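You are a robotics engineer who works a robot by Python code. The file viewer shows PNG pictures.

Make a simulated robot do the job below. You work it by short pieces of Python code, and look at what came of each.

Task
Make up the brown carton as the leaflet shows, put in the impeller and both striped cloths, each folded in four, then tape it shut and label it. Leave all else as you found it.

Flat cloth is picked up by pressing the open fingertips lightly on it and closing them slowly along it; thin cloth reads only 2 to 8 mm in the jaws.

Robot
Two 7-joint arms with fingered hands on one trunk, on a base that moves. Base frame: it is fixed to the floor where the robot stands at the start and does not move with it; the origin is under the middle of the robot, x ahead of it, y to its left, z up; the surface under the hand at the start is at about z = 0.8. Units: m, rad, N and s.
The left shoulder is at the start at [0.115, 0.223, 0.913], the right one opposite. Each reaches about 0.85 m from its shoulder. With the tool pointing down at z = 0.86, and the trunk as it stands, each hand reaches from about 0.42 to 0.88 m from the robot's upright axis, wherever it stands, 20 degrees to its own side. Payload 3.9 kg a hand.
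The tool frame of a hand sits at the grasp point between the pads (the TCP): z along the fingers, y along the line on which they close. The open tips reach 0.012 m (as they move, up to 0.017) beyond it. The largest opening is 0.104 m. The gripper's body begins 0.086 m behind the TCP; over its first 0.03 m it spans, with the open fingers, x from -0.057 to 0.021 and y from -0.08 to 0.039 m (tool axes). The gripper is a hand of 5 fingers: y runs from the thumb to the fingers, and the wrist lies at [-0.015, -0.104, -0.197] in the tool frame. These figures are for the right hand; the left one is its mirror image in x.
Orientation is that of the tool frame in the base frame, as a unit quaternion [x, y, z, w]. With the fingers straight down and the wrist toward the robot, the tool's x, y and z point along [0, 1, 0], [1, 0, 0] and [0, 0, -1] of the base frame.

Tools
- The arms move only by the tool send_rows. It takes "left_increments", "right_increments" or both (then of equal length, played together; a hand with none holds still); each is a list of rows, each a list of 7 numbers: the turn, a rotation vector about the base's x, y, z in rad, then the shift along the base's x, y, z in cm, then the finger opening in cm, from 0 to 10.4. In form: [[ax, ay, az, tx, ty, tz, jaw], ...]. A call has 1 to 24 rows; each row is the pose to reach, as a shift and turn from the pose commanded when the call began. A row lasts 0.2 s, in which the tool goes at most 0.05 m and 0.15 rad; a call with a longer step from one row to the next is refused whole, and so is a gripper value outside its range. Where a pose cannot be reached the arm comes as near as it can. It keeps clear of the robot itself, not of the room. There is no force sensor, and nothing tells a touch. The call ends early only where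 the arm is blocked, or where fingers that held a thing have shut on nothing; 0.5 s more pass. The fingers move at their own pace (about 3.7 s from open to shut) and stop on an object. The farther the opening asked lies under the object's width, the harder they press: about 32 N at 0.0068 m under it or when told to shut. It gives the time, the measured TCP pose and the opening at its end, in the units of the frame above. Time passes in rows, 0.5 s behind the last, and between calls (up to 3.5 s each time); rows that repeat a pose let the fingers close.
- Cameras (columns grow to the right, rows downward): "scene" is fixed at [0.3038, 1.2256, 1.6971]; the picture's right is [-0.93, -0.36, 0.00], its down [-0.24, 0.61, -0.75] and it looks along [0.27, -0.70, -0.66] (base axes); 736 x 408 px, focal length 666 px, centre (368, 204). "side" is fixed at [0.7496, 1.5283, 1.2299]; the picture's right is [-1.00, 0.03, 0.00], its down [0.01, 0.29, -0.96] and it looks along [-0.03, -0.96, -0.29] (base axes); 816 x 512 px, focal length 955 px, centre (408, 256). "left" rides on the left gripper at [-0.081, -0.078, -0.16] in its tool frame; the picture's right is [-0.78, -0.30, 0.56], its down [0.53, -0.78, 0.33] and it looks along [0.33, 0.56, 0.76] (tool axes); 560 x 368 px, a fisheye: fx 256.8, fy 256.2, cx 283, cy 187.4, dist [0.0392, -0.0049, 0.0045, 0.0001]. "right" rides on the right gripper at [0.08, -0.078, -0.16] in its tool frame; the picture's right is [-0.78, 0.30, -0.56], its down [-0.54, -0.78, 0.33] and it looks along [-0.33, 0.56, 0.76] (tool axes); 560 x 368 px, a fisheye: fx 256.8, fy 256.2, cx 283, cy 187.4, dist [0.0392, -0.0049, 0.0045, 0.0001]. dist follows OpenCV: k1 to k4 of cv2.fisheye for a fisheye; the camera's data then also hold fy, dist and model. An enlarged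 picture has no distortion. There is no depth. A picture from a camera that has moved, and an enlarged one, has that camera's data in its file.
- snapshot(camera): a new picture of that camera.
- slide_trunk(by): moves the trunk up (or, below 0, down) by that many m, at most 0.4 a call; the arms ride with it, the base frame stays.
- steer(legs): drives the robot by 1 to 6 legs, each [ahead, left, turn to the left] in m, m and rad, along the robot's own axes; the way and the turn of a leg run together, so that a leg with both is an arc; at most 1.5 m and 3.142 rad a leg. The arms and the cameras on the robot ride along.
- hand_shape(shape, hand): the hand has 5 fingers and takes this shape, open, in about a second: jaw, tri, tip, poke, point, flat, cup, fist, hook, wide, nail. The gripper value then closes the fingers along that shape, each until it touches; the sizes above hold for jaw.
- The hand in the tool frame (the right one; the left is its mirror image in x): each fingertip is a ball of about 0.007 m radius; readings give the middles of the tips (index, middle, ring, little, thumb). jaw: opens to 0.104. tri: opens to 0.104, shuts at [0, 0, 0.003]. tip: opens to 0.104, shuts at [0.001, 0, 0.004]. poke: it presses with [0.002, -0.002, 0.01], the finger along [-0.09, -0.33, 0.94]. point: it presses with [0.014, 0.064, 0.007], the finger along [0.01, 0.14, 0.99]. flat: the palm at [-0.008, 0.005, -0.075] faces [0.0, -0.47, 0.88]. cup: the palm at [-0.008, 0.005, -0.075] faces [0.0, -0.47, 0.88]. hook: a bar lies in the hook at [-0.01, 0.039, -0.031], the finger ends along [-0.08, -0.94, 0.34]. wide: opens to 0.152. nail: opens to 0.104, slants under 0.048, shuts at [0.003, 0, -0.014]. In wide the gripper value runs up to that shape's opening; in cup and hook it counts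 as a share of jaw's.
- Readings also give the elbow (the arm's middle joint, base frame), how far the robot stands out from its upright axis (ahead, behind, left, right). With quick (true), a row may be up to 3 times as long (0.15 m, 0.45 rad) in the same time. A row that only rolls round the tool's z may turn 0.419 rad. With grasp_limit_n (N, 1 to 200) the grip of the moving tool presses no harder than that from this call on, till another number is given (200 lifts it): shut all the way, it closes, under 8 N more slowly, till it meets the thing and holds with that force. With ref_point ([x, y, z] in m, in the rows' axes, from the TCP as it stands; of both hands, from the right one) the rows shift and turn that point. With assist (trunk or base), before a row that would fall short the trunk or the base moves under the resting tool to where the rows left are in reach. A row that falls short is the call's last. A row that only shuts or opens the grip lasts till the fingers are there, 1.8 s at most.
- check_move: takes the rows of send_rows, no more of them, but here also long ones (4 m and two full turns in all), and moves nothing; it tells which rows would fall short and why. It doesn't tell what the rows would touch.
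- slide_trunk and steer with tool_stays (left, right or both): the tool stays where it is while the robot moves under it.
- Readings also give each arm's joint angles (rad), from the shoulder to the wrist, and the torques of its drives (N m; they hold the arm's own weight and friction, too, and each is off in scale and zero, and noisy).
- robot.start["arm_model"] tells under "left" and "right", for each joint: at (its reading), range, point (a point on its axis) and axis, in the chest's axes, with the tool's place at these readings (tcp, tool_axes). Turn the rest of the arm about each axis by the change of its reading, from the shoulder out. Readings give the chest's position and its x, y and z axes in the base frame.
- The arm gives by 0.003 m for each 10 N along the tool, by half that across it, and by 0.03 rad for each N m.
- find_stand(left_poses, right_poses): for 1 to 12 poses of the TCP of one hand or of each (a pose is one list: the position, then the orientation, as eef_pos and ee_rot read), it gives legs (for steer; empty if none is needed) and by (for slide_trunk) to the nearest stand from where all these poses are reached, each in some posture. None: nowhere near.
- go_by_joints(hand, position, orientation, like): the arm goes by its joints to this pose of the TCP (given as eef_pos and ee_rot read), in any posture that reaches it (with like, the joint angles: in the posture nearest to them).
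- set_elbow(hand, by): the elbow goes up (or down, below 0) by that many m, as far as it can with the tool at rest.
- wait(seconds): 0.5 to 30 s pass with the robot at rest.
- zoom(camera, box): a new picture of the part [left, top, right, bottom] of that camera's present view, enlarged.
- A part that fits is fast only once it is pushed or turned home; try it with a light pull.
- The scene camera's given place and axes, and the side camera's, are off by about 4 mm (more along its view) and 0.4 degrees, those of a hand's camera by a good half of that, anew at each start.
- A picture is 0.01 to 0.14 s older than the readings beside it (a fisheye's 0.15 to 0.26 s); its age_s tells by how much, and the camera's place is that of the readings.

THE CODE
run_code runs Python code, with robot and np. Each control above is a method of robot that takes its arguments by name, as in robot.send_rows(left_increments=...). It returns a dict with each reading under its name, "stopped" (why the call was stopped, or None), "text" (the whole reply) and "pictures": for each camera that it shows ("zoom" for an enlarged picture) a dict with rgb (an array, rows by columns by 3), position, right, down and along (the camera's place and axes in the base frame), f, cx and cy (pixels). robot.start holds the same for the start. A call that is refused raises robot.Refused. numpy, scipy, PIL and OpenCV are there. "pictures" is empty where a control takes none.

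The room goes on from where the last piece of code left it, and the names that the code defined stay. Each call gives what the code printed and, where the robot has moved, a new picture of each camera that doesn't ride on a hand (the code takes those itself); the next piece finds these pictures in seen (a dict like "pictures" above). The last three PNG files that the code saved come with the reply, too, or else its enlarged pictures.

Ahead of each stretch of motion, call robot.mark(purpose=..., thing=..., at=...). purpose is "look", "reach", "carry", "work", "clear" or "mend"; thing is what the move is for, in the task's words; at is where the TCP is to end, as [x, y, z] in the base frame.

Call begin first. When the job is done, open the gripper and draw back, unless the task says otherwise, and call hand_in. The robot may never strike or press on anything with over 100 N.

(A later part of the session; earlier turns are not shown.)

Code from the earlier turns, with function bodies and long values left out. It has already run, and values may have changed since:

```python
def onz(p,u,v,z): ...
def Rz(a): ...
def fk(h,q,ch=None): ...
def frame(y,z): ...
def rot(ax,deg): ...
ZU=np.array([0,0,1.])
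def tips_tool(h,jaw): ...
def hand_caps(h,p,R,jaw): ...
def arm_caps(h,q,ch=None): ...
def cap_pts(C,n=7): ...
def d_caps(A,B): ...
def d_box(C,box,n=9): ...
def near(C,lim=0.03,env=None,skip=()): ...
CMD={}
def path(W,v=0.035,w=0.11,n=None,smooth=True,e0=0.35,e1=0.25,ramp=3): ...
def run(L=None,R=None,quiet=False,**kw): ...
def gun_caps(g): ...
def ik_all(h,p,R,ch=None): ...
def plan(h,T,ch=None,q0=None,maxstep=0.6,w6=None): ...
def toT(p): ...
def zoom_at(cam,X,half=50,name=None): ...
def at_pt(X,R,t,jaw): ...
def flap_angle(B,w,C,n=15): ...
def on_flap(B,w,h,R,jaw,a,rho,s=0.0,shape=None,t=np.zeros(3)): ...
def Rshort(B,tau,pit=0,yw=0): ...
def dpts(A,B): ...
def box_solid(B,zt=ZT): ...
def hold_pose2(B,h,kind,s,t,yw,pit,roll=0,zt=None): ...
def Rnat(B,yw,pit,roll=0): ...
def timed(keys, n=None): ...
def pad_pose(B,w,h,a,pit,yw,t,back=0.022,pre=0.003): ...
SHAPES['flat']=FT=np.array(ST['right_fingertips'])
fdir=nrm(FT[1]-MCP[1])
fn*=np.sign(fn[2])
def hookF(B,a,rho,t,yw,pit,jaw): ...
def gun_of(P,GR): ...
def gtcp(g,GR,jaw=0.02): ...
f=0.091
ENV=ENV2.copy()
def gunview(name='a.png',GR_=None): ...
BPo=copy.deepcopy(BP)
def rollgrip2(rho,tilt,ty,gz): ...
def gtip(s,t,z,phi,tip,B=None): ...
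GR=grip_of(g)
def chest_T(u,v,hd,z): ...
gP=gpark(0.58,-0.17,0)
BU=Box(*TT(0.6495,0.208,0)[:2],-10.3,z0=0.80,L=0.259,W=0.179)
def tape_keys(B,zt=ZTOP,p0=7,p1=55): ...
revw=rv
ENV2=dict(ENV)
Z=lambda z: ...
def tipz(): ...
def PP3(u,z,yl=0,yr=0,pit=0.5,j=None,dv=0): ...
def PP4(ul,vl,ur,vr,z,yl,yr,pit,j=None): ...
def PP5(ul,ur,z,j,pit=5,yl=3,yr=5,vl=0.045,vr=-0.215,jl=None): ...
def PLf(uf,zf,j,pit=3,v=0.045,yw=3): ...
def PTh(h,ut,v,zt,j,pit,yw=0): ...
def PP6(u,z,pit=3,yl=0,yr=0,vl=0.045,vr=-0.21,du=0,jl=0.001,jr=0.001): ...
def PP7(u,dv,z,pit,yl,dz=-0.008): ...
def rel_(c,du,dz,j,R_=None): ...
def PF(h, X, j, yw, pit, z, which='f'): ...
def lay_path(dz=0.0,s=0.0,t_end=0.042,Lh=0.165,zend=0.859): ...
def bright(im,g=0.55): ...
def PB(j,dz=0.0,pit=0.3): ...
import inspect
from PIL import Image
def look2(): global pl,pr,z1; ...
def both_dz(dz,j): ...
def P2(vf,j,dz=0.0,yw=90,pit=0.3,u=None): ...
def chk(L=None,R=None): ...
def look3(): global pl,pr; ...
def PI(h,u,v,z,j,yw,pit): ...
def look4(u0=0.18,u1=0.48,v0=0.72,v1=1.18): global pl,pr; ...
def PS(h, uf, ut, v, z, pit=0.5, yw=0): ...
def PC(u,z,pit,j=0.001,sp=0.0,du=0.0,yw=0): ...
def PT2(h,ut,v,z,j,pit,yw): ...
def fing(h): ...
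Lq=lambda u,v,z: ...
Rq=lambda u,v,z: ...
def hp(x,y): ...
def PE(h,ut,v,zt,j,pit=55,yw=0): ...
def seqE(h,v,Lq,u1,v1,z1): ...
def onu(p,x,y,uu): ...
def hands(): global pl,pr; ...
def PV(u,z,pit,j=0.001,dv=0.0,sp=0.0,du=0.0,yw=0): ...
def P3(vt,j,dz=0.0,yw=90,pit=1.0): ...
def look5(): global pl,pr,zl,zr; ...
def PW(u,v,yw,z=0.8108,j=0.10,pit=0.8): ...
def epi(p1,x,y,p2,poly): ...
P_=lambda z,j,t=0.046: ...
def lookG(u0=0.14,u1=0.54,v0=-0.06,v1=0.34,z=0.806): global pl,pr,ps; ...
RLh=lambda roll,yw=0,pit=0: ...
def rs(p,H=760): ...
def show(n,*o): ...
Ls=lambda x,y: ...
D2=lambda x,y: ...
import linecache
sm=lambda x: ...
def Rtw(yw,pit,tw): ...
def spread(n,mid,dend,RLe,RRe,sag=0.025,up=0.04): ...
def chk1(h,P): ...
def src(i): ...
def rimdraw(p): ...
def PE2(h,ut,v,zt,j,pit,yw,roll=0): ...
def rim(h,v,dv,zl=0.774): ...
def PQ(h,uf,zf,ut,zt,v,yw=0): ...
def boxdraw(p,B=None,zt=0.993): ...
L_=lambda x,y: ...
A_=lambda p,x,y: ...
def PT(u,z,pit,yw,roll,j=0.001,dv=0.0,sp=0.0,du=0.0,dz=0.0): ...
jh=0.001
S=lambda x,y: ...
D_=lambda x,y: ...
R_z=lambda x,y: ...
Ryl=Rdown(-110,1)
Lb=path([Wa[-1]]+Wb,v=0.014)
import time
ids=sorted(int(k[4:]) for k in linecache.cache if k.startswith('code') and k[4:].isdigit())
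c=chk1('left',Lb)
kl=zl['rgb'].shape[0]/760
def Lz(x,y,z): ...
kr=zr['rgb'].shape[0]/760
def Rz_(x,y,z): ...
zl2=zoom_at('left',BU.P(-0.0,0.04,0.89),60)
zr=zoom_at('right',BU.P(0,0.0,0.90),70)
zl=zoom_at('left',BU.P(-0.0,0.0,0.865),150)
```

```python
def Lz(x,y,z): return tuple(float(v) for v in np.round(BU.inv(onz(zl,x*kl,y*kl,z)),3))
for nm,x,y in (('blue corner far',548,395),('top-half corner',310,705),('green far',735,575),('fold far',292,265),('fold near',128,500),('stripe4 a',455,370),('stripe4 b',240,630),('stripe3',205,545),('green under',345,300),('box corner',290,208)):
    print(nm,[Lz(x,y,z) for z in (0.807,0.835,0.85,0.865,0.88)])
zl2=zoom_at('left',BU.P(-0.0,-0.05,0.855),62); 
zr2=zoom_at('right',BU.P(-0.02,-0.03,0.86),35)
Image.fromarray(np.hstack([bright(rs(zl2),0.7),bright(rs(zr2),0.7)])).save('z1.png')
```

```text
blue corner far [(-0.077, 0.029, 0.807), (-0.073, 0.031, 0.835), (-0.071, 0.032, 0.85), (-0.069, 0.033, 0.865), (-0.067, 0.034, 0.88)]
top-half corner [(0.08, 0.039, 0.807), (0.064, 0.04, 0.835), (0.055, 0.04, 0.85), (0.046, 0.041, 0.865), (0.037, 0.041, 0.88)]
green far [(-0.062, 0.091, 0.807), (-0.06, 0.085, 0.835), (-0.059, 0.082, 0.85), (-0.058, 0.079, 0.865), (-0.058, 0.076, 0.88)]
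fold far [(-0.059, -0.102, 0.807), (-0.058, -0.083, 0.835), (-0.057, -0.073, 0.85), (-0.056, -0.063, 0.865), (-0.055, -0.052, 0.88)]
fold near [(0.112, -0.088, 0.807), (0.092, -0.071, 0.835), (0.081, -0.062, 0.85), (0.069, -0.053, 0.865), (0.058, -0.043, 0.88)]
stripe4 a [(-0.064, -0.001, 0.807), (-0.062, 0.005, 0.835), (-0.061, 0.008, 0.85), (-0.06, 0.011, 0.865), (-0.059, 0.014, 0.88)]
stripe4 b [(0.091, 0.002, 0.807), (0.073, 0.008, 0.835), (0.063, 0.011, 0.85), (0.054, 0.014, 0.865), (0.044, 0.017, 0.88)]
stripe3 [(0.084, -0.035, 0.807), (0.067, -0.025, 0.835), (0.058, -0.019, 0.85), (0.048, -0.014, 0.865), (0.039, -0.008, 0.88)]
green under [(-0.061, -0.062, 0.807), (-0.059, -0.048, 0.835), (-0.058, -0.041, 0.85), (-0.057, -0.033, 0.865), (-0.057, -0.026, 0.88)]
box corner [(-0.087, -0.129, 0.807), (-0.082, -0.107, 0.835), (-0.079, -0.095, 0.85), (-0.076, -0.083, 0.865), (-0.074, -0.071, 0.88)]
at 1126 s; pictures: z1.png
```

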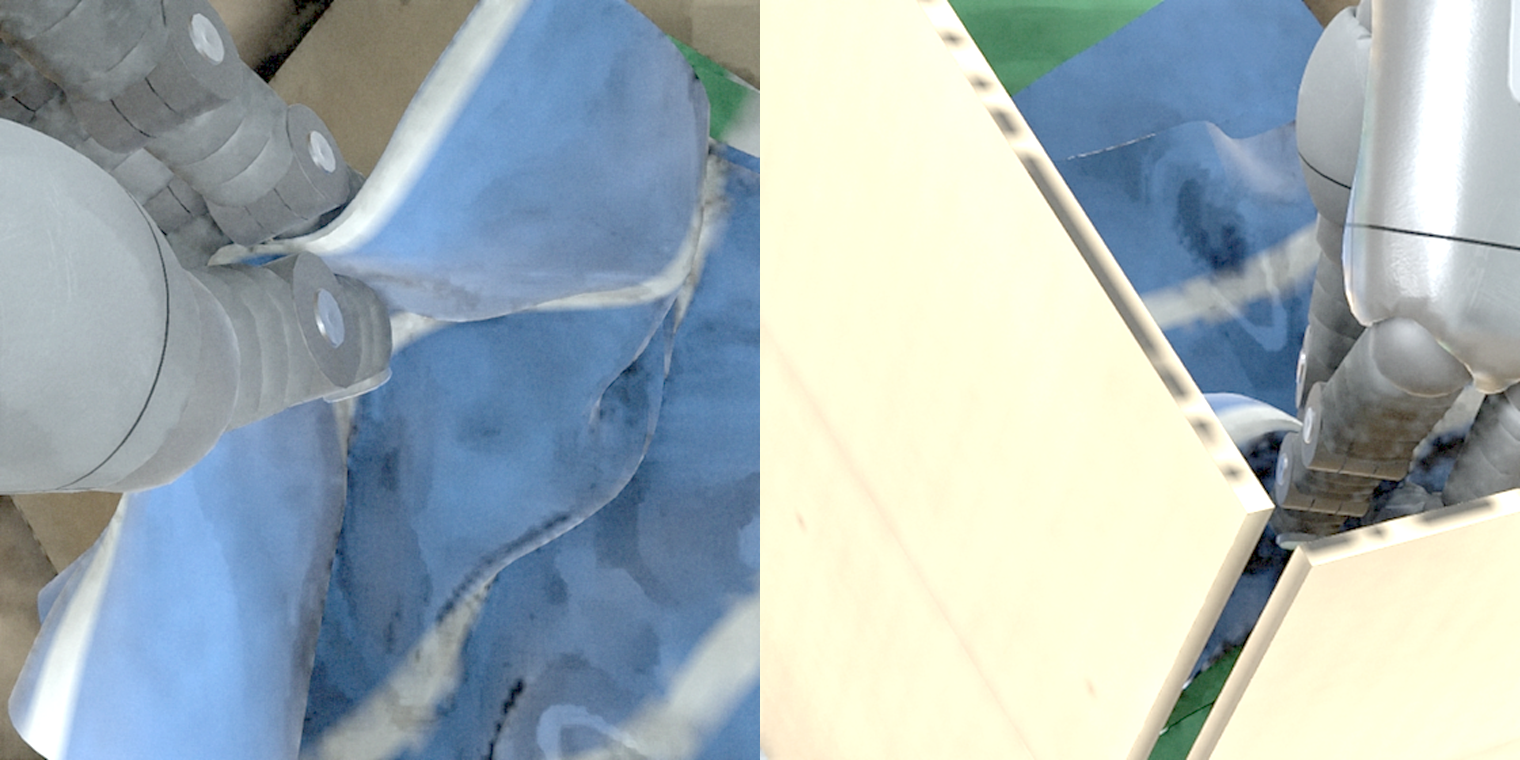

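```python
for z in (0.868,0.885,0.903,0.92,0.94):
    print(z,[ (t,near(hand_caps('left',BU.P(-0.004,t,z),Ryl,jh),0.03,ENV2)) for t in (-0.064,)])
L1=path([CMD['left'],(BU.P(-0.004,-0.064,0.885),Ryl,jh),(BU.P(-0.004,-0.066,0.904),Ryl,jh)],v=0.008); print(len(L1))
c=chk1('left',L1); print(c)
robot.mark(purpose='carry',thing='blue striped cloth',at=L1[-1][0].tolist())
if 'every' in c:
    try: run(L1,None)
    except RuntimeError as e: print('stop',e)
    zl=zoom_at('left',BU.P(-0.0,-0.01,0.865),125); zr2=zoom_at('right',BU.P(-0.02,-0.03,0.87),45)
    Image.fromarray(np.hstack([bright(rs(zl),0.8),rs(zr2)])).save('z1.png')
```

```text
0.868 [(-0.064, {'F': 0.018, 'wR': 0.009, 'R': 0.008})]
0.885 [(-0.064, {'F': 0.025, 'wR': 0.021, 'R': 0.008})]
0.903 [(-0.064, {'R': 0.008})]
0.92 [(-0.064, {'R': 0.008})]
0.94 [(-0.064, {'R': 0.008})]
8
every row is in reach
left p [0.6632 0.0009 0.9037] err mm [ 0.   0.3 -0.3] deg [-0.2  0.1  0.1] w 0.0 q [1.267, -0.002, -1.018, 0.667, 1.59, -1.478, -1.374]
right p [ 0.564  -0.1706  1.0897] err mm [ 0.2 -0.1 -0.1] deg [0. 0. 0.] w 0.0356 q [0.843, 0.831, -0.304, 2.009, 1.185, -1.443, 0.117]
at 1128 s; pictures: scene, side, z1.png
```

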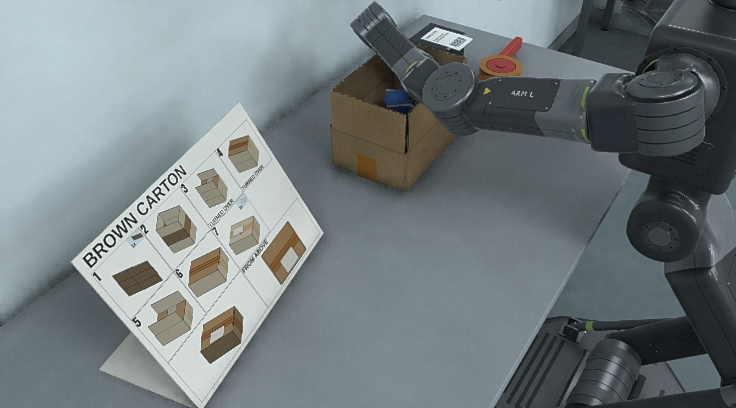

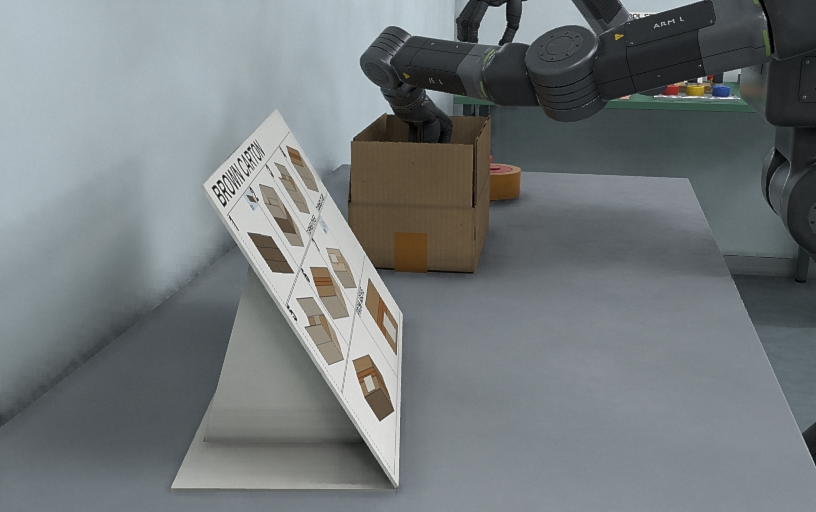

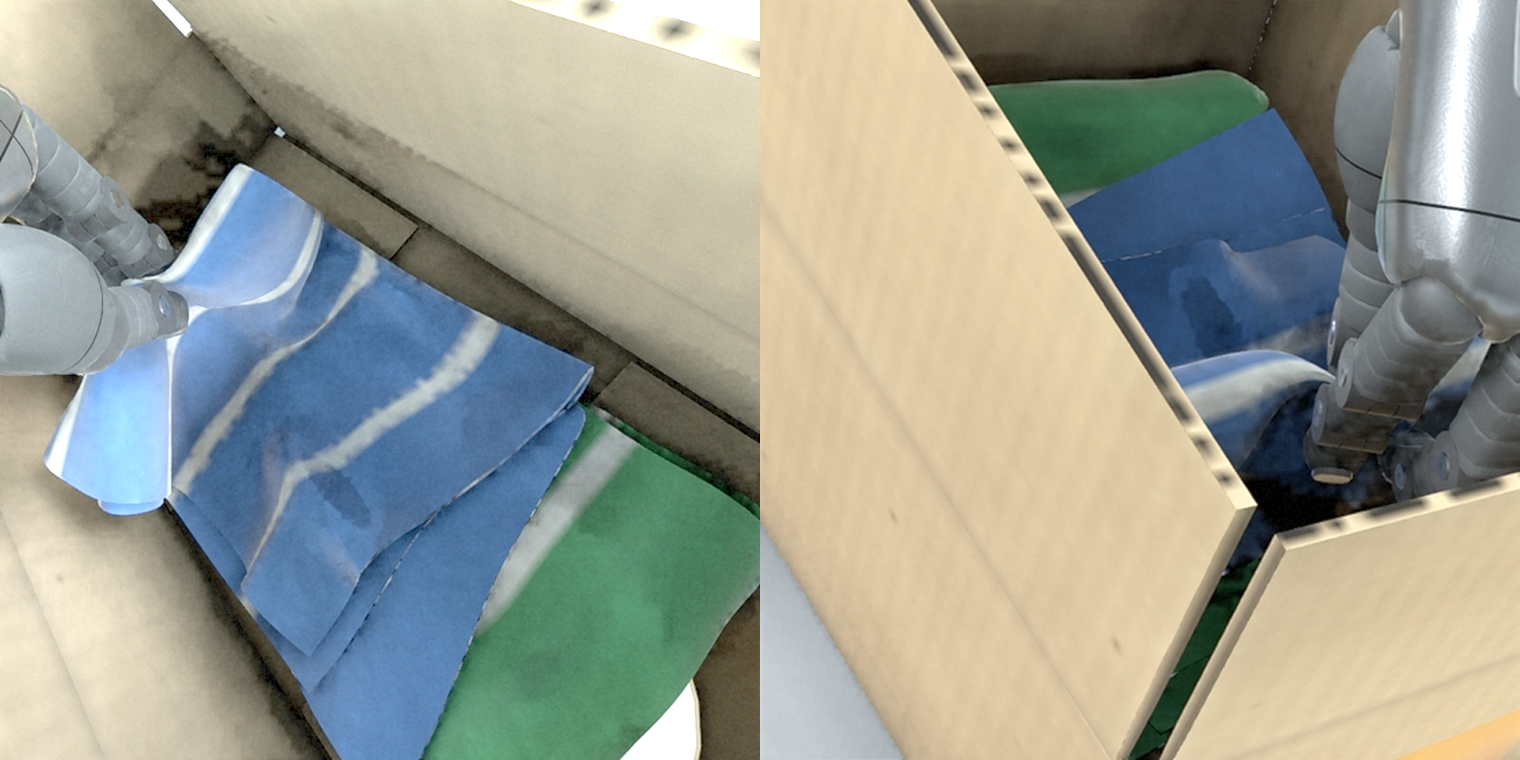

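```python
Pq=lambda t,z,j:(BU.P(-0.004,t,z),Ryl,j)
keys=[(0,CMD['left']),(3,Pq(-0.061,0.904,0.016)),(5,Pq(-0.058,0.906,0.024)),(8,Pq(-0.058,0.935,0.024)),(12,Pq(-0.055,0.99,0.024)),(16,Pq(-0.04,1.04,0.024))]
L1=timed(keys)
for P in L1[::2]: print(np.round(BU.inv(P[0]),3),round(P[2],3),near(hand_caps('left',*P),0.03,ENV2))
c=chk1('left',L1); print(c)
robot.mark(purpose='clear',thing='blue striped cloth',at=L1[-1][0].tolist())
if 'every' in c:
    try: run(L1,None)
    except RuntimeError as e: print('stop',e)
    zl=zoom_at('left',BU.P(-0.0,-0.02,0.85),100); zr2=zoom_at('right',BU.P(-0.0,-0.02,0.87),55)
    Image.fromarray(np.hstack([bright(rs(zl),0.8),rs(zr2)])).save('z1.png')
```

```text
[-0.004 -0.065  0.904] 0.006 {'R': 0.005}
[-0.004 -0.061  0.904] 0.016 {'R': 0.005}
[-0.004 -0.058  0.906] 0.024 {'R': 0.006}
[-0.004 -0.058  0.923] 0.024 {'R': 0.006}
[-0.004 -0.058  0.947] 0.024 {'R': 0.006}
[-0.004 -0.056  0.976] 0.024 {'R': 0.021}
[-0.004 -0.052  1.005] 0.024 {}
[-0.004 -0.042  1.035] 0.024 {}
every row is in reach
left p [0.6679 0.0261 1.0398] err mm [ 0.1 -0.1 -0.2] deg [-0.2  0.   0. ] w 0.0224 q [1.45, 0.082, -0.962, 0.805, 1.676, -1.658, -1.194]
right p [ 0.564  -0.1705  1.0897] err mm [ 0.2  0.  -0.1] deg [0. 0. 0.] w 0.0356 q [0.845, 0.831, -0.304, 2.009, 1.187, -1.445, 0.117]
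at 1132 s; pictures: scene, side, z1.png
```

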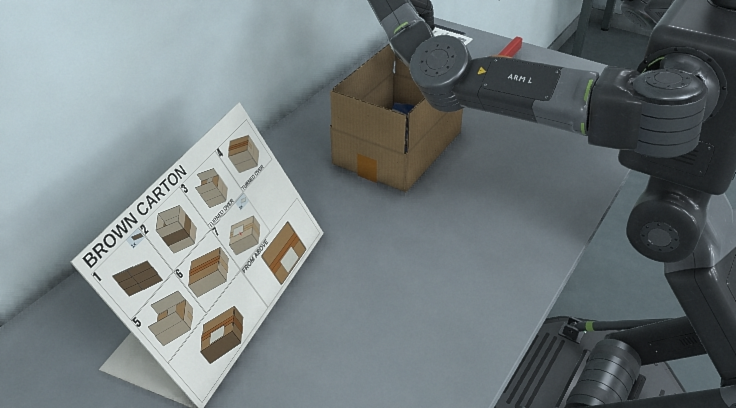

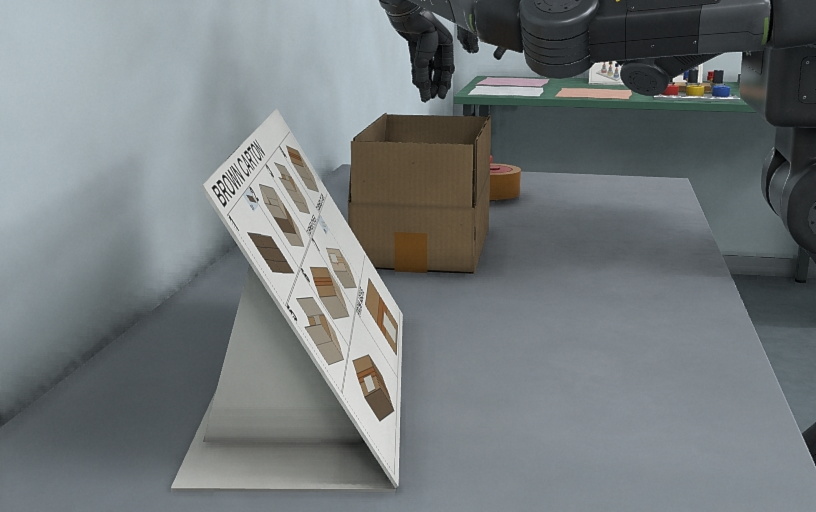

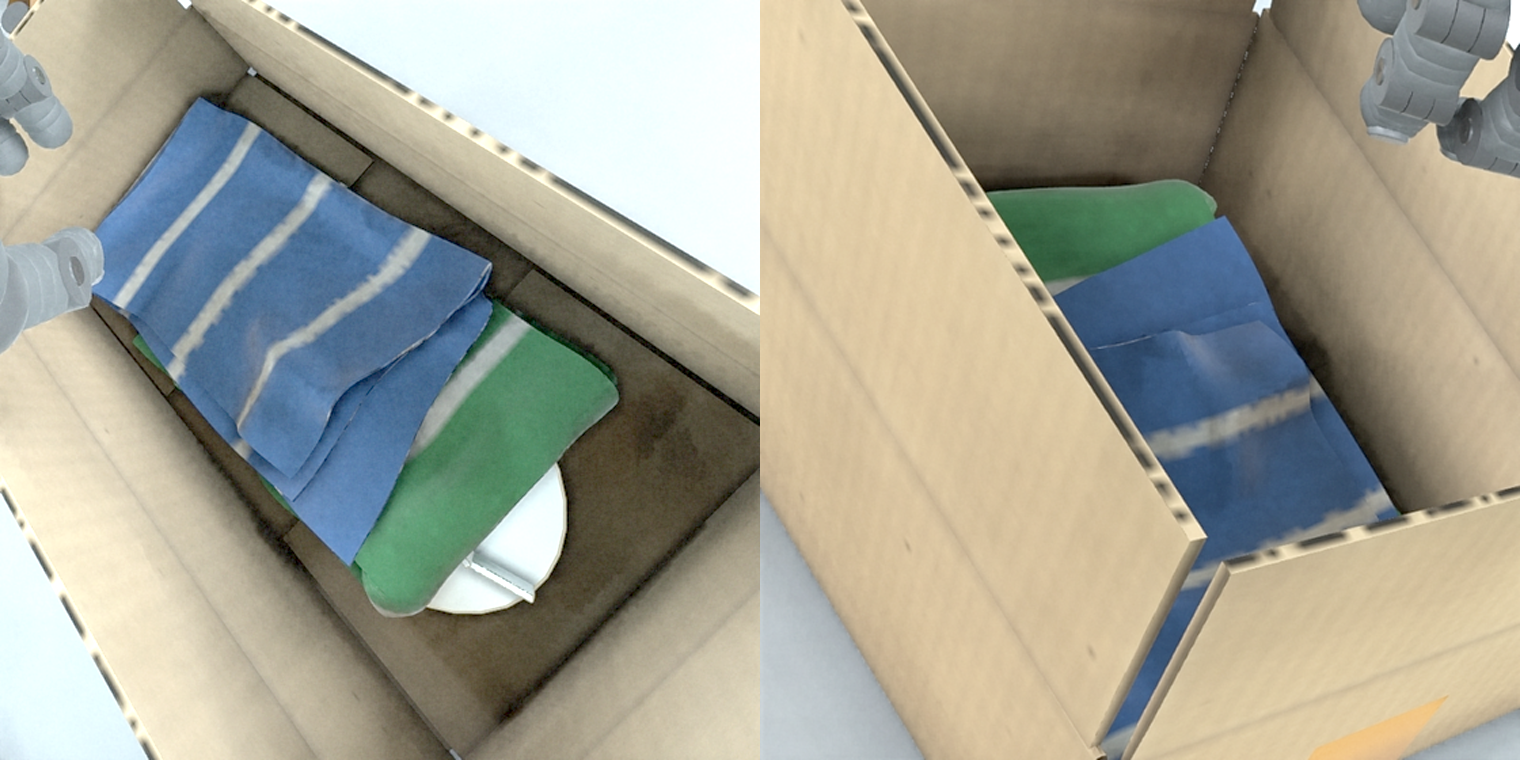

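```python
A1=lambda x,y:(zl,x*560/760,y*560/760); B1=lambda x,y:(zr2,(x-760)*560/760,y*560/760)
for nm,a,b in (('blue long corner',(352,565),(1226,217)),('blue top corner',(293,476),(1262,322))):
    X=show(nm,A1(*a),B1(*b)); print(np.round(BU.inv(X),3))
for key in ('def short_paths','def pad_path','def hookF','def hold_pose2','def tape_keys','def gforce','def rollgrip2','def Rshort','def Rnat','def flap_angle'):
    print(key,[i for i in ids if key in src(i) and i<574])
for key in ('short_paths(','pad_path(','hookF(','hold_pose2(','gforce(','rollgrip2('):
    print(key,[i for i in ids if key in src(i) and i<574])
```

```text
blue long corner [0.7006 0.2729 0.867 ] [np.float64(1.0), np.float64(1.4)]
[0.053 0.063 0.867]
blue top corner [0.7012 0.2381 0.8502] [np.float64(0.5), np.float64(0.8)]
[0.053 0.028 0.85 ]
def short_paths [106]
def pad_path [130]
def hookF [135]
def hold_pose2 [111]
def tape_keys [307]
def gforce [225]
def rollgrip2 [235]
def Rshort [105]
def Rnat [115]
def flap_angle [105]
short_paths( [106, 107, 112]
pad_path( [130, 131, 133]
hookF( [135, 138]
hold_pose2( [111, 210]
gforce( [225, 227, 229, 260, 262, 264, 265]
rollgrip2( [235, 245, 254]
at 1132 s; pictures: none, as the robot has not moved
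```

```python
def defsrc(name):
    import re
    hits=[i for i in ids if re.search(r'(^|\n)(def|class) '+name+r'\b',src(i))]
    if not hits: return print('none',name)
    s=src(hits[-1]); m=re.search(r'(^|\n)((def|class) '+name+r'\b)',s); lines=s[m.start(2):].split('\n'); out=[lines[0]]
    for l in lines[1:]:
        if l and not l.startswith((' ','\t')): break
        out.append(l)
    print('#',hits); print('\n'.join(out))
for nme in ('Box','fit_box','pad_pose','box_solid','revw','near','at_pt','resamp','hand_caps'): defsrc(nme)
print(vars(BU), f)
```

```text
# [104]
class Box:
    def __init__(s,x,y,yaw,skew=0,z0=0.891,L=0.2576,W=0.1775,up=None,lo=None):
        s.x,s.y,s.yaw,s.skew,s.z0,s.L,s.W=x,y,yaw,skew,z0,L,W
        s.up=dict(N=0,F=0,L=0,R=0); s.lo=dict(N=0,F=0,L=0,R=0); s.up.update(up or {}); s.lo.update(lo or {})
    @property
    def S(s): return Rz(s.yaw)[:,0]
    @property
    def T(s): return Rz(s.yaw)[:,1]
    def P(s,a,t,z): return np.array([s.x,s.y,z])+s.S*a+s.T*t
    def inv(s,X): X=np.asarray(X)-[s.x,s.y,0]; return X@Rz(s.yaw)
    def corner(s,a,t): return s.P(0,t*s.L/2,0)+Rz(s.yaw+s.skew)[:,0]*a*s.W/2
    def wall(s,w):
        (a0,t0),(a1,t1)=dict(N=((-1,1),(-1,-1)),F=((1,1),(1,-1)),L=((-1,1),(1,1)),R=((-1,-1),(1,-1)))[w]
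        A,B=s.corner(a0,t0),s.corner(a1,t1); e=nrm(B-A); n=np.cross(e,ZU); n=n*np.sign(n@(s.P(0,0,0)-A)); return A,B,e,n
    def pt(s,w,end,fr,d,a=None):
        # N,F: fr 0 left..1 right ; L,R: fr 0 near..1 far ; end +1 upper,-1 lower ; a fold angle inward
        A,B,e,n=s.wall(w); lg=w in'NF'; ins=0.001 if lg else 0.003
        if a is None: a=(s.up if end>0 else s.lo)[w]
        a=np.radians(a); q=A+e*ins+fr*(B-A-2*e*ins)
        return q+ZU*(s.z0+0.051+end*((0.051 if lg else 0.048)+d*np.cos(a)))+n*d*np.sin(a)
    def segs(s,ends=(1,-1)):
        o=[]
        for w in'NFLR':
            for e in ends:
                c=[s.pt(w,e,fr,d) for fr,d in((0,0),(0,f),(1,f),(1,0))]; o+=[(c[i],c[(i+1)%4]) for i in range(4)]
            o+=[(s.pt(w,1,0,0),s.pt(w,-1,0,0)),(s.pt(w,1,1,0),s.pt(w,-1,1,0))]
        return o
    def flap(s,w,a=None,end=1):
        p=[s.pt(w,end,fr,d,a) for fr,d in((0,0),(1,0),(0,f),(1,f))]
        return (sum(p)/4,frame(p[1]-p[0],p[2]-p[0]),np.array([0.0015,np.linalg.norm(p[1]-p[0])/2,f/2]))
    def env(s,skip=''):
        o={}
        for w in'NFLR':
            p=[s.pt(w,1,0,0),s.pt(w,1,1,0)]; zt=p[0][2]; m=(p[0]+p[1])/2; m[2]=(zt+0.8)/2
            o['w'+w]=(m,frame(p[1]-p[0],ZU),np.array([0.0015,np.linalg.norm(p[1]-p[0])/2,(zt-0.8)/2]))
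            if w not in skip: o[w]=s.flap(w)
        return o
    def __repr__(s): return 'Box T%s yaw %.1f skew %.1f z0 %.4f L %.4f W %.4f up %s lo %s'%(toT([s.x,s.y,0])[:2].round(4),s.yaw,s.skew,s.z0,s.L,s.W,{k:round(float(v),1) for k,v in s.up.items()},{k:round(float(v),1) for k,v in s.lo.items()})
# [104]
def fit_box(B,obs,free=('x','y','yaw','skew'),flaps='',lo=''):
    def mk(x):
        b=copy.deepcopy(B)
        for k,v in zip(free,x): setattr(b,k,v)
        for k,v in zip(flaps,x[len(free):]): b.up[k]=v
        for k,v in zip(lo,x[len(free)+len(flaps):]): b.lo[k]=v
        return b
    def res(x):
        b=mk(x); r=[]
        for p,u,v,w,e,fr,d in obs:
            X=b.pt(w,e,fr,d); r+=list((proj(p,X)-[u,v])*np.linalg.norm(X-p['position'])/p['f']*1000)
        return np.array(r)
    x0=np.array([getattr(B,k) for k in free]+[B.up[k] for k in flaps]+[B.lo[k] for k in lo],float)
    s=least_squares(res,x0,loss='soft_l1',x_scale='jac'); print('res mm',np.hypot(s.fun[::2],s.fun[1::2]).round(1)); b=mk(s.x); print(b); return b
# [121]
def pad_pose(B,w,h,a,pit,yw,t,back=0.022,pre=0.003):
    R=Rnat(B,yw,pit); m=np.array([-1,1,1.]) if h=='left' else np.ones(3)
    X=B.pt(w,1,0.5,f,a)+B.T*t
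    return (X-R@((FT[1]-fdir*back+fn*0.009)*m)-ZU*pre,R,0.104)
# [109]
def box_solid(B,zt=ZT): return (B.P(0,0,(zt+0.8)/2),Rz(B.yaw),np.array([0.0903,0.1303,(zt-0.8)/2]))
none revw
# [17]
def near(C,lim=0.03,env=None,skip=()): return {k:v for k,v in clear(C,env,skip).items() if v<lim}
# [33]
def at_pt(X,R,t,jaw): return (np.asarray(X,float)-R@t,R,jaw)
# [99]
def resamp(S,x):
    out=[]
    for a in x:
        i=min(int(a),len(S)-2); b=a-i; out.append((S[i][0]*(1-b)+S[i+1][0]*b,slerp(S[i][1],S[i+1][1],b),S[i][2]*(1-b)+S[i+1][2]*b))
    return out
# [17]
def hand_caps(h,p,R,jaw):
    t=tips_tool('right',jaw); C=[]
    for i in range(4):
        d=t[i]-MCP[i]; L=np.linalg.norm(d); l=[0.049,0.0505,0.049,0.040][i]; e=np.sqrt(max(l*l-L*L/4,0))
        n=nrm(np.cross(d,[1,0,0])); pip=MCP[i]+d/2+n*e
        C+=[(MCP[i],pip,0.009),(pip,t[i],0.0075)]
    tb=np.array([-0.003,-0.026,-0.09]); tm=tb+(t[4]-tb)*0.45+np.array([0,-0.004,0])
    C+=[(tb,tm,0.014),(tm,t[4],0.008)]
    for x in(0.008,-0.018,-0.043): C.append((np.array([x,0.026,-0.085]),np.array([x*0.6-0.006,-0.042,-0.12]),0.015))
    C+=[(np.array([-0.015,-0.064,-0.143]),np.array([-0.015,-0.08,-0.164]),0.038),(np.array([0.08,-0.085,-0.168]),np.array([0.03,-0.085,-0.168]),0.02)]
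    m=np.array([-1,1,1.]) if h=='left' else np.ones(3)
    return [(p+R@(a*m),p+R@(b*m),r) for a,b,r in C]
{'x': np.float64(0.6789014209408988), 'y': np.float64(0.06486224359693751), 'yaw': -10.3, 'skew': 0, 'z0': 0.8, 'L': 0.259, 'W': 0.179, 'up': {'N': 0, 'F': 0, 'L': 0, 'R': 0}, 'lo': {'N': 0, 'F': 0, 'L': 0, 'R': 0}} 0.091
at 1132 s; pictures: none, as the robot has not moved
```

```python
for nme in ('psim','plan','ik_all','tape_keys','gq','gforce','corner_pts','blade_off','gunpose','gtcp','rollgrip2','gpark','glie','gun_caps','Rdown','chest_T','run','to','both'): defsrc(nme)
```

```text
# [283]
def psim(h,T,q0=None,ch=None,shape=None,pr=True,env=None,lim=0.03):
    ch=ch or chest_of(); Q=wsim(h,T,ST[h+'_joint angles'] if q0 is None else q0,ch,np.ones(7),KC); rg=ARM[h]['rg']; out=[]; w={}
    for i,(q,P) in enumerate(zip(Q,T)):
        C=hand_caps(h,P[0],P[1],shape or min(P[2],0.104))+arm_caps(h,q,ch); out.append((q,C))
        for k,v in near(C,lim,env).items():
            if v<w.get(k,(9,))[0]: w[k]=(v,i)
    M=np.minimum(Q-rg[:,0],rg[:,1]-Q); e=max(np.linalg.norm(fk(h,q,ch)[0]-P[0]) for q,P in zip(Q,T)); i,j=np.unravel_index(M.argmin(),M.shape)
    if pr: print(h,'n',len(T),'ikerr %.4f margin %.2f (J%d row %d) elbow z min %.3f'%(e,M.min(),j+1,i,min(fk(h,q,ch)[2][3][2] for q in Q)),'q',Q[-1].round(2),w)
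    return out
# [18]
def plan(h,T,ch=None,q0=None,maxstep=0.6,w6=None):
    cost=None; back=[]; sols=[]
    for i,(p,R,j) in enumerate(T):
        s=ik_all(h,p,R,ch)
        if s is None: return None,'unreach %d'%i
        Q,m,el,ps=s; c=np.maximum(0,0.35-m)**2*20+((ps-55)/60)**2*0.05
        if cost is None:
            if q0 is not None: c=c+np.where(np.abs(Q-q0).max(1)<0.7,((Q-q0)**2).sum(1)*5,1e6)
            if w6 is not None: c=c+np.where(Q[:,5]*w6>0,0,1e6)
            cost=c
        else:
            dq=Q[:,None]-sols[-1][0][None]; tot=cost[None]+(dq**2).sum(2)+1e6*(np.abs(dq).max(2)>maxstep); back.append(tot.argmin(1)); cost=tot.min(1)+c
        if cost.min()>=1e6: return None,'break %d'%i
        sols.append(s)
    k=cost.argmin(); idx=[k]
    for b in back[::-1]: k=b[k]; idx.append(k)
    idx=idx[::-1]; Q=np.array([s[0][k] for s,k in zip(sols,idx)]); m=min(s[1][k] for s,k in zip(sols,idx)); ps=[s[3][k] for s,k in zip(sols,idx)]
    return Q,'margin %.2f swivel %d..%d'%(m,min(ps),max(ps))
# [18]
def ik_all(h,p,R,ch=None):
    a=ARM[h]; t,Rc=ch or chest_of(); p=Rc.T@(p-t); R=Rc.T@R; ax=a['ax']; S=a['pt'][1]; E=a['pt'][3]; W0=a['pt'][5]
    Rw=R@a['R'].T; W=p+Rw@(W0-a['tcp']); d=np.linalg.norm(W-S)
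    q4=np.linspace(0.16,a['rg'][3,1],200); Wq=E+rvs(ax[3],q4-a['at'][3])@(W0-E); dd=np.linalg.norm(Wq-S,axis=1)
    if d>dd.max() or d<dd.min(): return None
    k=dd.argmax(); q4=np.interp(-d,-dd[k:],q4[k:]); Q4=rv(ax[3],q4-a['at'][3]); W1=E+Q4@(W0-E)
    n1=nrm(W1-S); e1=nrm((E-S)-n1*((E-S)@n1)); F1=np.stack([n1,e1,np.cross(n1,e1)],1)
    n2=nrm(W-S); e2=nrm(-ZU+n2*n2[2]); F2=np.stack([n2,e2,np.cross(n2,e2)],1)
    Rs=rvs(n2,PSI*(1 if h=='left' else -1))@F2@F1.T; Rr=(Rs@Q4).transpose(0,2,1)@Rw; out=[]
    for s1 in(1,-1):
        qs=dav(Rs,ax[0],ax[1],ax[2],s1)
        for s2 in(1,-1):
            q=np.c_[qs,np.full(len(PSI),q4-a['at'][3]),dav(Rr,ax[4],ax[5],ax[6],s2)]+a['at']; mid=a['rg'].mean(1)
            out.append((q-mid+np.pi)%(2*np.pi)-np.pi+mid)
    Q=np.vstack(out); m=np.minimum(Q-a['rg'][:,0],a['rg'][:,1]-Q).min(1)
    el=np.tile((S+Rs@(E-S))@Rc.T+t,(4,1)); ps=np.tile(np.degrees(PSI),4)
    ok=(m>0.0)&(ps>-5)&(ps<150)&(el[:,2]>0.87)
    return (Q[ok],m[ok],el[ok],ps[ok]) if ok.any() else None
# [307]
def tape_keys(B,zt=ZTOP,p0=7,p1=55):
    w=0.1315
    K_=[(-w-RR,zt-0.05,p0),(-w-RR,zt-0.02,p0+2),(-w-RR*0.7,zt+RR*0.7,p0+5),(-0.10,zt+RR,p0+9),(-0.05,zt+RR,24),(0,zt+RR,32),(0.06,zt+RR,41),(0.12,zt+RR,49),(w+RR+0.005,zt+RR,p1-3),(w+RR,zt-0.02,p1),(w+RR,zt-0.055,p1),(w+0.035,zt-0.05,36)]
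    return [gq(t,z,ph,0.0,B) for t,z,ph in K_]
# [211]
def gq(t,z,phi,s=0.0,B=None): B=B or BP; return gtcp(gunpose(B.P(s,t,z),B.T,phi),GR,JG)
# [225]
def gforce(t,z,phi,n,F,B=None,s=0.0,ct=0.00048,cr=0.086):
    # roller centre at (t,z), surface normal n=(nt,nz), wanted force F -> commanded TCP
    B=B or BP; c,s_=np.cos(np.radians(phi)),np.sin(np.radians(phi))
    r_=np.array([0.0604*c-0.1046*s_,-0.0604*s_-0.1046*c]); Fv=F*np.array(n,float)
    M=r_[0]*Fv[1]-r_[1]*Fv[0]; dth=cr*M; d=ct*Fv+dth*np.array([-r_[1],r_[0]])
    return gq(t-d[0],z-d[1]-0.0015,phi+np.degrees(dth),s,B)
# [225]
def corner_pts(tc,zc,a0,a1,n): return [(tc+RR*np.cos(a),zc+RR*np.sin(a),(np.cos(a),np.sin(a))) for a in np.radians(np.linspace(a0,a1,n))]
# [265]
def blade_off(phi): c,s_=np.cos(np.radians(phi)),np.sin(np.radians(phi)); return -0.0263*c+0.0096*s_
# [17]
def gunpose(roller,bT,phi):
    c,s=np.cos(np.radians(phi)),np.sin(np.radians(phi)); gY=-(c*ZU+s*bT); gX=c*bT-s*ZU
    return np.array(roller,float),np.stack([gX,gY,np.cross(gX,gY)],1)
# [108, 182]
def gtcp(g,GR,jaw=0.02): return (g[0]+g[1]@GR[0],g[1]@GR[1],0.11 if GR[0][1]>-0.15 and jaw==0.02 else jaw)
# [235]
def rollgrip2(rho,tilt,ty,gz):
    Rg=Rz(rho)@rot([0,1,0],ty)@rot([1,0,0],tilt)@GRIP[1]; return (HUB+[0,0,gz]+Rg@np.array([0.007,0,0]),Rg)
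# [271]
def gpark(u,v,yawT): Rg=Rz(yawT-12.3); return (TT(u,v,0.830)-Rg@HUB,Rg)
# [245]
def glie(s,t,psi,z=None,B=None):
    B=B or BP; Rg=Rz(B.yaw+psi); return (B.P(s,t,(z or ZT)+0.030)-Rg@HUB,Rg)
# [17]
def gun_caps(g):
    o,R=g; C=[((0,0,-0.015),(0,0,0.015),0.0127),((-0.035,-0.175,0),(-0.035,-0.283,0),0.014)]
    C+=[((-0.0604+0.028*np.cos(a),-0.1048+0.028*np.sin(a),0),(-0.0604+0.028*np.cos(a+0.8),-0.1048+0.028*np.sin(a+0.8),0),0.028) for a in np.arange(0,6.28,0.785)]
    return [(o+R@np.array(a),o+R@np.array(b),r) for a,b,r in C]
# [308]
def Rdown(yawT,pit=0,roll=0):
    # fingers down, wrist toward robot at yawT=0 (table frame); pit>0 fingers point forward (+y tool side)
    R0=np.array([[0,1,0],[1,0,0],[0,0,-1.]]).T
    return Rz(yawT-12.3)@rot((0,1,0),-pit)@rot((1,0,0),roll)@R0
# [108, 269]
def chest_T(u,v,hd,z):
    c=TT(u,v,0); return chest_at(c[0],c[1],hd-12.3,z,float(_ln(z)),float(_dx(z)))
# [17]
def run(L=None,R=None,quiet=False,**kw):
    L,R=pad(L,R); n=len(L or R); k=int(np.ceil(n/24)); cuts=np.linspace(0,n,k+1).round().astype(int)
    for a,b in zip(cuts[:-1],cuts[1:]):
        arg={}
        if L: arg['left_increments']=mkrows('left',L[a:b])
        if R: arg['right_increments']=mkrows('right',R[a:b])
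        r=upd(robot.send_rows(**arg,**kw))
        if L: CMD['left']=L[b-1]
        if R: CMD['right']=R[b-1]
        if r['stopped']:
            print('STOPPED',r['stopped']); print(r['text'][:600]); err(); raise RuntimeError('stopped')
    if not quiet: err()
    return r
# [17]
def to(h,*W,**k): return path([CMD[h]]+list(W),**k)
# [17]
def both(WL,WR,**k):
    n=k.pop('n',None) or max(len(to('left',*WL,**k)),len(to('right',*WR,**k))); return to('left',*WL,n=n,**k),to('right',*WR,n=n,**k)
at 1132 s; pictures: none, as the robot has not moved
```

```python
ZT=0.9045; BP=BU
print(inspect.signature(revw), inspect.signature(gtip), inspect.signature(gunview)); defsrc('gtip'); defsrc('gunview'); defsrc('grip_of')
print(fdir.round(2),fn.round(2),FT.round(3).tolist())
def RshortR(B,tau,yw=0,pit=0): return rot(B.S,tau)@Rz(yw)@rot(B.T,-pit)@frame(B.T,-ZU)  # right hand, tau>0 fingers point left
print(RshortR(BU,30)[:,2]@BU.T, RshortR(BU,0,-40)[:,1]@BU.S)
def sp2(B,AL,AR,sl=0.02,sr=-0.005,ywr=-45):
    FL=[];FR=[]
    for a in AL:
        x=np.clip(a/112,0,1); FL.append(on_flap(B,'L','left',Rshort(B,30-16*x,0),0.0,a,0.078-0.006*x,s=sl))
    for a in AR:
        x=np.clip(a/122,0,1); FR.append(on_flap(B,'R','right',RshortR(B,26-14*x,ywr),0.0,a,0.078-0.006*x,s=sr))
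    return FL,FR
AL=[-10,-2,8,22,38,54,70,84,96,105,110,112]; AR=[-10,-2,8,22,38,54,70,85,98,110,118,122]
FL,FR=sp2(BU,AL,AR)
E_=BU.env('LR')
for a,pl_,pr_ in list(zip(AL,FL,FR))[::2]+[(112,FL[-1],FR[-1])]:
    cl_=hand_caps('left',*pl_); cr_=hand_caps('right',*pr_)
    print(a,BU.inv(pl_[0]).round(3),flap_angle(BU,'L',cl_)[1:],near(cl_,0.02,E_),'|',BU.inv(pr_[0]).round(3),flap_angle(BU,'R',cr_)[1:],near(cr_,0.02,E_),round(d_caps(cl_,cr_),3))
```

```text
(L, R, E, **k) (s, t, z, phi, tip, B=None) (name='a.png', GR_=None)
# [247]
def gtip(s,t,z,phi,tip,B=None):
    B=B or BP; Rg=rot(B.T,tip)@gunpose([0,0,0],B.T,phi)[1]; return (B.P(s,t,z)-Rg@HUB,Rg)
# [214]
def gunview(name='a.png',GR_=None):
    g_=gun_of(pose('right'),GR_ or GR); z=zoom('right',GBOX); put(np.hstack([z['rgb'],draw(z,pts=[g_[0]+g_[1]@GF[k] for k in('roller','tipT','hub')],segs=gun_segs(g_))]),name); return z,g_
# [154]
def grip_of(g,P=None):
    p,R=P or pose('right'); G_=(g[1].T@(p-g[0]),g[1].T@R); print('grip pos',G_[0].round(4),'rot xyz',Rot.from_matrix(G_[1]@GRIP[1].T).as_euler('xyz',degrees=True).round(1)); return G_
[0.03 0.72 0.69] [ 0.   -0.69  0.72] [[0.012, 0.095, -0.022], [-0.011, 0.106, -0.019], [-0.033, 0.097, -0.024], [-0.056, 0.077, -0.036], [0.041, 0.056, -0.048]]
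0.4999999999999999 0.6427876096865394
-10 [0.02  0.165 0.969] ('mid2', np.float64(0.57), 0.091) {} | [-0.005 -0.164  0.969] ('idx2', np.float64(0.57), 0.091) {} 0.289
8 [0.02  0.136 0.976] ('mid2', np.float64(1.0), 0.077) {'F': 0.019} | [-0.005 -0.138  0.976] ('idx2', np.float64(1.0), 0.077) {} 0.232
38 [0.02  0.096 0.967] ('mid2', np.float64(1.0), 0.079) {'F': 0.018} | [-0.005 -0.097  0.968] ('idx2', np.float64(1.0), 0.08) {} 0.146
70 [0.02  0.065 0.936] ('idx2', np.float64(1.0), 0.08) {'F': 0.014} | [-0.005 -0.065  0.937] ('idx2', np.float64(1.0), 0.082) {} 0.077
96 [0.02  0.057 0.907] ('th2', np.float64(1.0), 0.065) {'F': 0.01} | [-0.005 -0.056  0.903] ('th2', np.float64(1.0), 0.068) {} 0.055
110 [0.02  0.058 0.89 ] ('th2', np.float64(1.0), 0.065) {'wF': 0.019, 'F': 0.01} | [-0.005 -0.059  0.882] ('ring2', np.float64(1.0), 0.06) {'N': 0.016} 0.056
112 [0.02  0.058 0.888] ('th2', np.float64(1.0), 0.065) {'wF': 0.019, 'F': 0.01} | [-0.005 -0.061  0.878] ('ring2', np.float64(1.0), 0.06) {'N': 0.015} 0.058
at 1132 s; pictures: none, as the robot has not moved
```

```python
pp=lambda a: np.interp(a,[0,16,30,45,60,75,88],[58,56,50,42,35,28,24])
def pad_path2(B,AP,t=0.0,yw=0):
    T=[]
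    for a in AP:
        P=pad_pose(B,'N','right',a,pp(a),yw,t,0.022,0)
        if a>20:
            g=lambda dz: d_box(hand_caps('right',P[0]+ZU*dz,P[1],'flat')[:10],B.flap('N',a),25)
            dz=0.03
            while g(dz)>0.0003 and dz>-0.01: dz-=0.0003
        else: dz=0
        T.append((P[0]+ZU*dz,P[1],0.104))
    return T
AP=[-2,6,14,24,35,46,58,70,80,88]
PPn=pad_path2(BU,AP)
AF=[-8,2,18,34,50,64,77,88]
FPf=[hookF(BU,a,np.interp(a,[-8,50,90],[0.076,0.066,0.061]),0.055,-25,np.interp(a,[-8,30,88],[-2,-5,-12]),np.interp(a,[-8,88],[0.09,0.08])) for a in AF]
HD=(BU.P(0.027,0,0.9065),Rshort(BU,0,0),0.095)
Rh=Rnat(BU,-27,0); mid_t=(tips_tool('left',0.054)[1]+tips_tool('left',0.054)[4])/2
H1=at_pt(BU.P(-0.003,0.07,ZT+0.007),Rh,mid_t,0.054)
PH=hold_pose2(BU,'left','jaw',0.071,0.04,-114,55,-12,ZT)
GN2=rollgrip2(-12,9,1,0.007); PGp=gtcp(gP,GN2)
TK=tape_keys(BU,ZT)
print('GR',GR[0].round(4),'park grip',toT(PGp[0]).round(3))
def mg(h,T,ch):
    Q,m=plan(h,T,ch,w6=-1)
    if Q is None: return m
    return m.replace('margin ','').replace(' swivel ','/')+' e%.2f'%min(fk(h,q,ch)[2][3][2] for q in Q)
for u,v,hd in ((0.097,0.182,0),(0.08,0.25,0),(0.08,0.30,0),(0.05,0.27,0)):
  for z in (1.19,1.13,1.08):
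    ch=chest_T(u,v,hd,z)
    print(u,v,z,'|FL',mg('left',FL[::2]+[HD],ch),'|FR',mg('right',FR[::2],ch),'|pad',mg('right',PPn,ch),'|hook',mg('left',FPf+[H1],ch),'|PH',mg('left',[PH],ch),'|grip',mg('right',[PGp],ch),'|tape',mg('right',TK,ch))
```

```text
GR [-0.0599 -0.0984  0.0071] park grip [ 0.581 -0.163  0.838]
0.097 0.182 1.19 |FL 0.47/48..54 e1.04 |FR 0.80/48..48 e0.99 |pad 0.46/54..54 e0.93 |hook 0.46/54..54 e1.02 |PH unreach 0 |grip 0.70/54..54 e0.98 |tape 0.16/59..78 e1.00
0.097 0.182 1.13 |FL 0.47/48..54 e0.99 |FR 0.82/48..48 e0.95 |pad 0.40/54..54 e0.88 |hook 0.39/59..59 e1.00 |PH unreach 0 |grip 0.57/54..54 e0.94 |tape 0.17/66..84 e0.96
0.097 0.182 1.08 |FL 0.48/48..54 e0.95 |FR 0.72/48..48 e0.91 |pad 0.12/59..72 e0.87 |hook 0.35/66..66 e0.99 |PH unreach 0 |grip 0.47/54..54 e0.91 |tape 0.17/72..96 e0.96
0.08 0.25 1.19 |FL 0.36/54..59 e1.06 |FR 0.82/48..48 e1.00 |pad 0.54/59..59 e0.95 |hook 0.49/54..54 e1.03 |PH unreach 0 |grip 0.88/54..54 e0.99 |tape 0.33/36..54 e0.92
0.08 0.25 1.13 |FL 0.43/48..54 e1.00 |FR 0.77/48..48 e0.96 |pad 0.35/54..54 e0.88 |hook 0.35/54..54 e0.99 |PH unreach 0 |grip 0.75/54..54 e0.95 |tape 0.32/36..59 e0.87
0.08 0.25 1.08 |FL 0.47/48..54 e0.96 |FR 0.72/48..48 e0.92 |pad 0.20/72..72 e0.89 |hook 0.35/66..66 e1.00 |PH unreach 0 |grip 0.65/54..54 e0.93 |tape 0.33/48..72 e0.87
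0.08 0.3 1.19 |FL unreach 6 |FR 0.76/48..48 e1.00 |pad 0.47/59..59 e0.95 |hook 0.46/54..54 e1.04 |PH unreach 0 |grip 0.92/54..54 e1.00 |tape 0.35/24..36 e0.90
0.08 0.3 1.13 |FL 0.31/59..66 e1.03 |FR 0.71/48..48 e0.96 |pad 0.27/59..59 e0.90 |hook 0.37/54..54 e1.00 |PH unreach 0 |grip 0.80/54..54 e0.96 |tape 0.34/29..42 e0.88
0.08 0.3 1.08 |FL 0.35/54..59 e0.98 |FR 0.68/48..48 e0.92 |pad 0.11/72..72 e0.89 |hook 0.35/66..66 e1.00 |PH unreach 0 |grip 0.72/54..54 e0.93 |tape 0.34/36..54 e0.87
0.05 0.27 1.19 |FL unreach 5 |FR 0.79/48..48 e1.01 |pad 0.58/59..59 e0.95 |hook 0.46/54..54 e1.04 |PH unreach 0 |grip 0.93/54..54 e1.00 |tape 0.34/29..48 e0.92
0.05 0.27 1.13 |FL unreach 6 |FR 0.75/48..48 e0.97 |pad 0.39/54..54 e0.88 |hook 0.42/54..54 e1.00 |PH unreach 0 |grip 0.80/54..54 e0.96 |tape 0.34/36..54 e0.88
0.05 0.27 1.08 |FL 0.34/54..66 e1.00 |FR 0.71/48..48 e0.93 |pad 0.24/66..66 e0.87 |hook 0.35/59..59 e0.99 |PH unreach 0 |grip 0.71/54..54 e0.93 |tape 0.33/36..59 e0.88
at 1132 s; pictures: none, as the robot has not moved
```

```python
print(BPo, 'base yaw',BPo.yaw+12.3)
LF=ENV['leaflet']
def tape_dense(B,n=22): return path(tape_keys(B,ZT),n=n,smooth=False)
TD=tape_dense(BU); print(len(TD),[round(float(BU.inv(gun_of(P,GR)[0])[1]),3) for P in TD])
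def hsearch(ch,cands,top=3,i0=7):
    Q,m=plan('right',TD,ch,w6=-1)
    if Q is None: return print('   tape',m)
    RC=[hand_caps('right',*P)+arm_caps('right',q,ch)+gun_caps(gun_of(P,GR)) for P,q in zip(TD,Q)][i0:]
    RP=np.vstack([cap_pts(C,4) for C in RC]); out=[]; bs=box_solid(BU,ZT)
    for pit,s,t,yw,roll in cands:
        P=hold_pose2(BU,'left','jaw',s,t,yw,pit,roll,ZT); sol=ik_all('left',P[0],P[1],ch)
        if sol is None: continue
        C=hand_caps('left',P[0],P[1],0.0); dh=dpts(cap_pts(C,4),RP)
        if dh<0.012 or d_box(C[10:],bs)<0.008: continue
        Qs,ms,el,ps=sol; best=None
        for k in np.where((Qs[:,5]<0)&(ms>0.15)&(ps>25)&(ps<100))[0][::2]:
            A=arm_caps('left',Qs[k],ch); d=min(dh,dpts(cap_pts(A,5),RP),d_box(A,LF),d_box(A,bs))
            if best is None or d>best[0]: best=(round(float(d),3),round(float(dh),3),pit,s,t,yw,roll,int(ps[k]),round(float(ms[k]),2),round(float(Qs[k][3]),2))
        if best: out.append(best)
    out.sort(key=lambda x:-x[0]); print('   tape',m,out[:top])
    return out
cands=[(pit,0.071,t,yw,roll) for pit in (35,45,55) for t in (0.0,0.04,0.08) for yw in (-120,-112,-104,-96) for roll in (0,-12,-25)]
t0=time.time()
for u,v,hd,z in ((0.115,0.28,-5,1.14),(0.115,0.28,-5,1.09),(0.11,0.28,-12,1.14),(0.11,0.34,-12,1.14),(0.11,0.34,-12,1.09)):
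    print(u,v,hd,z); _=hsearch(chest_T(u,v,hd,z),cands)
print(time.time()-t0)
```

```text
Box T[0.6839 0.1746] yaw 20.9 skew 0.0 z0 0.8915 L 0.2590 W 0.1790 up {'N': 91.0, 'F': 90.0, 'L': 91.0, 'R': 91.0} lo {'N': 2.1, 'F': 0.0, 'L': -1.2, 'R': 0.0} base yaw 33.18065242096184
22 [-0.144, -0.144, -0.142, -0.123, -0.096, -0.072, -0.048, -0.024, -0.0, 0.024, 0.048, 0.073, 0.098, 0.123, 0.149, 0.145, 0.144, 0.149, 0.156, 0.161, 0.165, 0.166]
0.115 0.28 -5 1.14
   tape margin 0.33 swivel 42..59 []
0.115 0.28 -5 1.09
   tape margin 0.29 swivel 48..72 [(-0.014, 0.02, 55, 0.071, 0.08, -104, 0, 29, 0.37, 0.56), (-0.014, 0.018, 55, 0.071, 0.08, -104, -12, 42, 0.38, 0.43), (-0.038, 0.017, 45, 0.071, 0.08, -104, -12, 29, 0.33, 0.46)]
0.11 0.28 -12 1.14
   tape margin 0.26 swivel 48..78 [(-0.028, 0.02, 55, 0.071, 0.08, -104, 0, 29, 0.31, 0.4), (-0.041, 0.021, 35, 0.071, 0.08, -112, 0, 78, 0.28, 0.34), (-0.047, 0.012, 35, 0.071, 0.08, -104, -12, 54, 0.38, 0.41)]
0.11 0.34 -12 1.14
   tape margin 0.35 swivel 42..54 [(-0.027, 0.02, 55, 0.071, 0.08, -104, 0, 42, 0.31, 0.35), (-0.048, 0.012, 35, 0.071, 0.08, -104, -12, 78, 0.23, 0.27)]
0.11 0.34 -12 1.09
   tape margin 0.36 swivel 42..66 [(-0.014, 0.027, 55, 0.071, 0.08, -112, 0, 29, 0.28, 0.37), (-0.015, 0.017, 45, 0.071, 0.08, -104, -12, 42, 0.53, 0.71), (-0.016, 0.013, 55, 0.071, 0.04, -104, -25, 29, 0.49, 0.52)]
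1.1969313621520996
at 1132 s; pictures: none, as the robot has not moved
```

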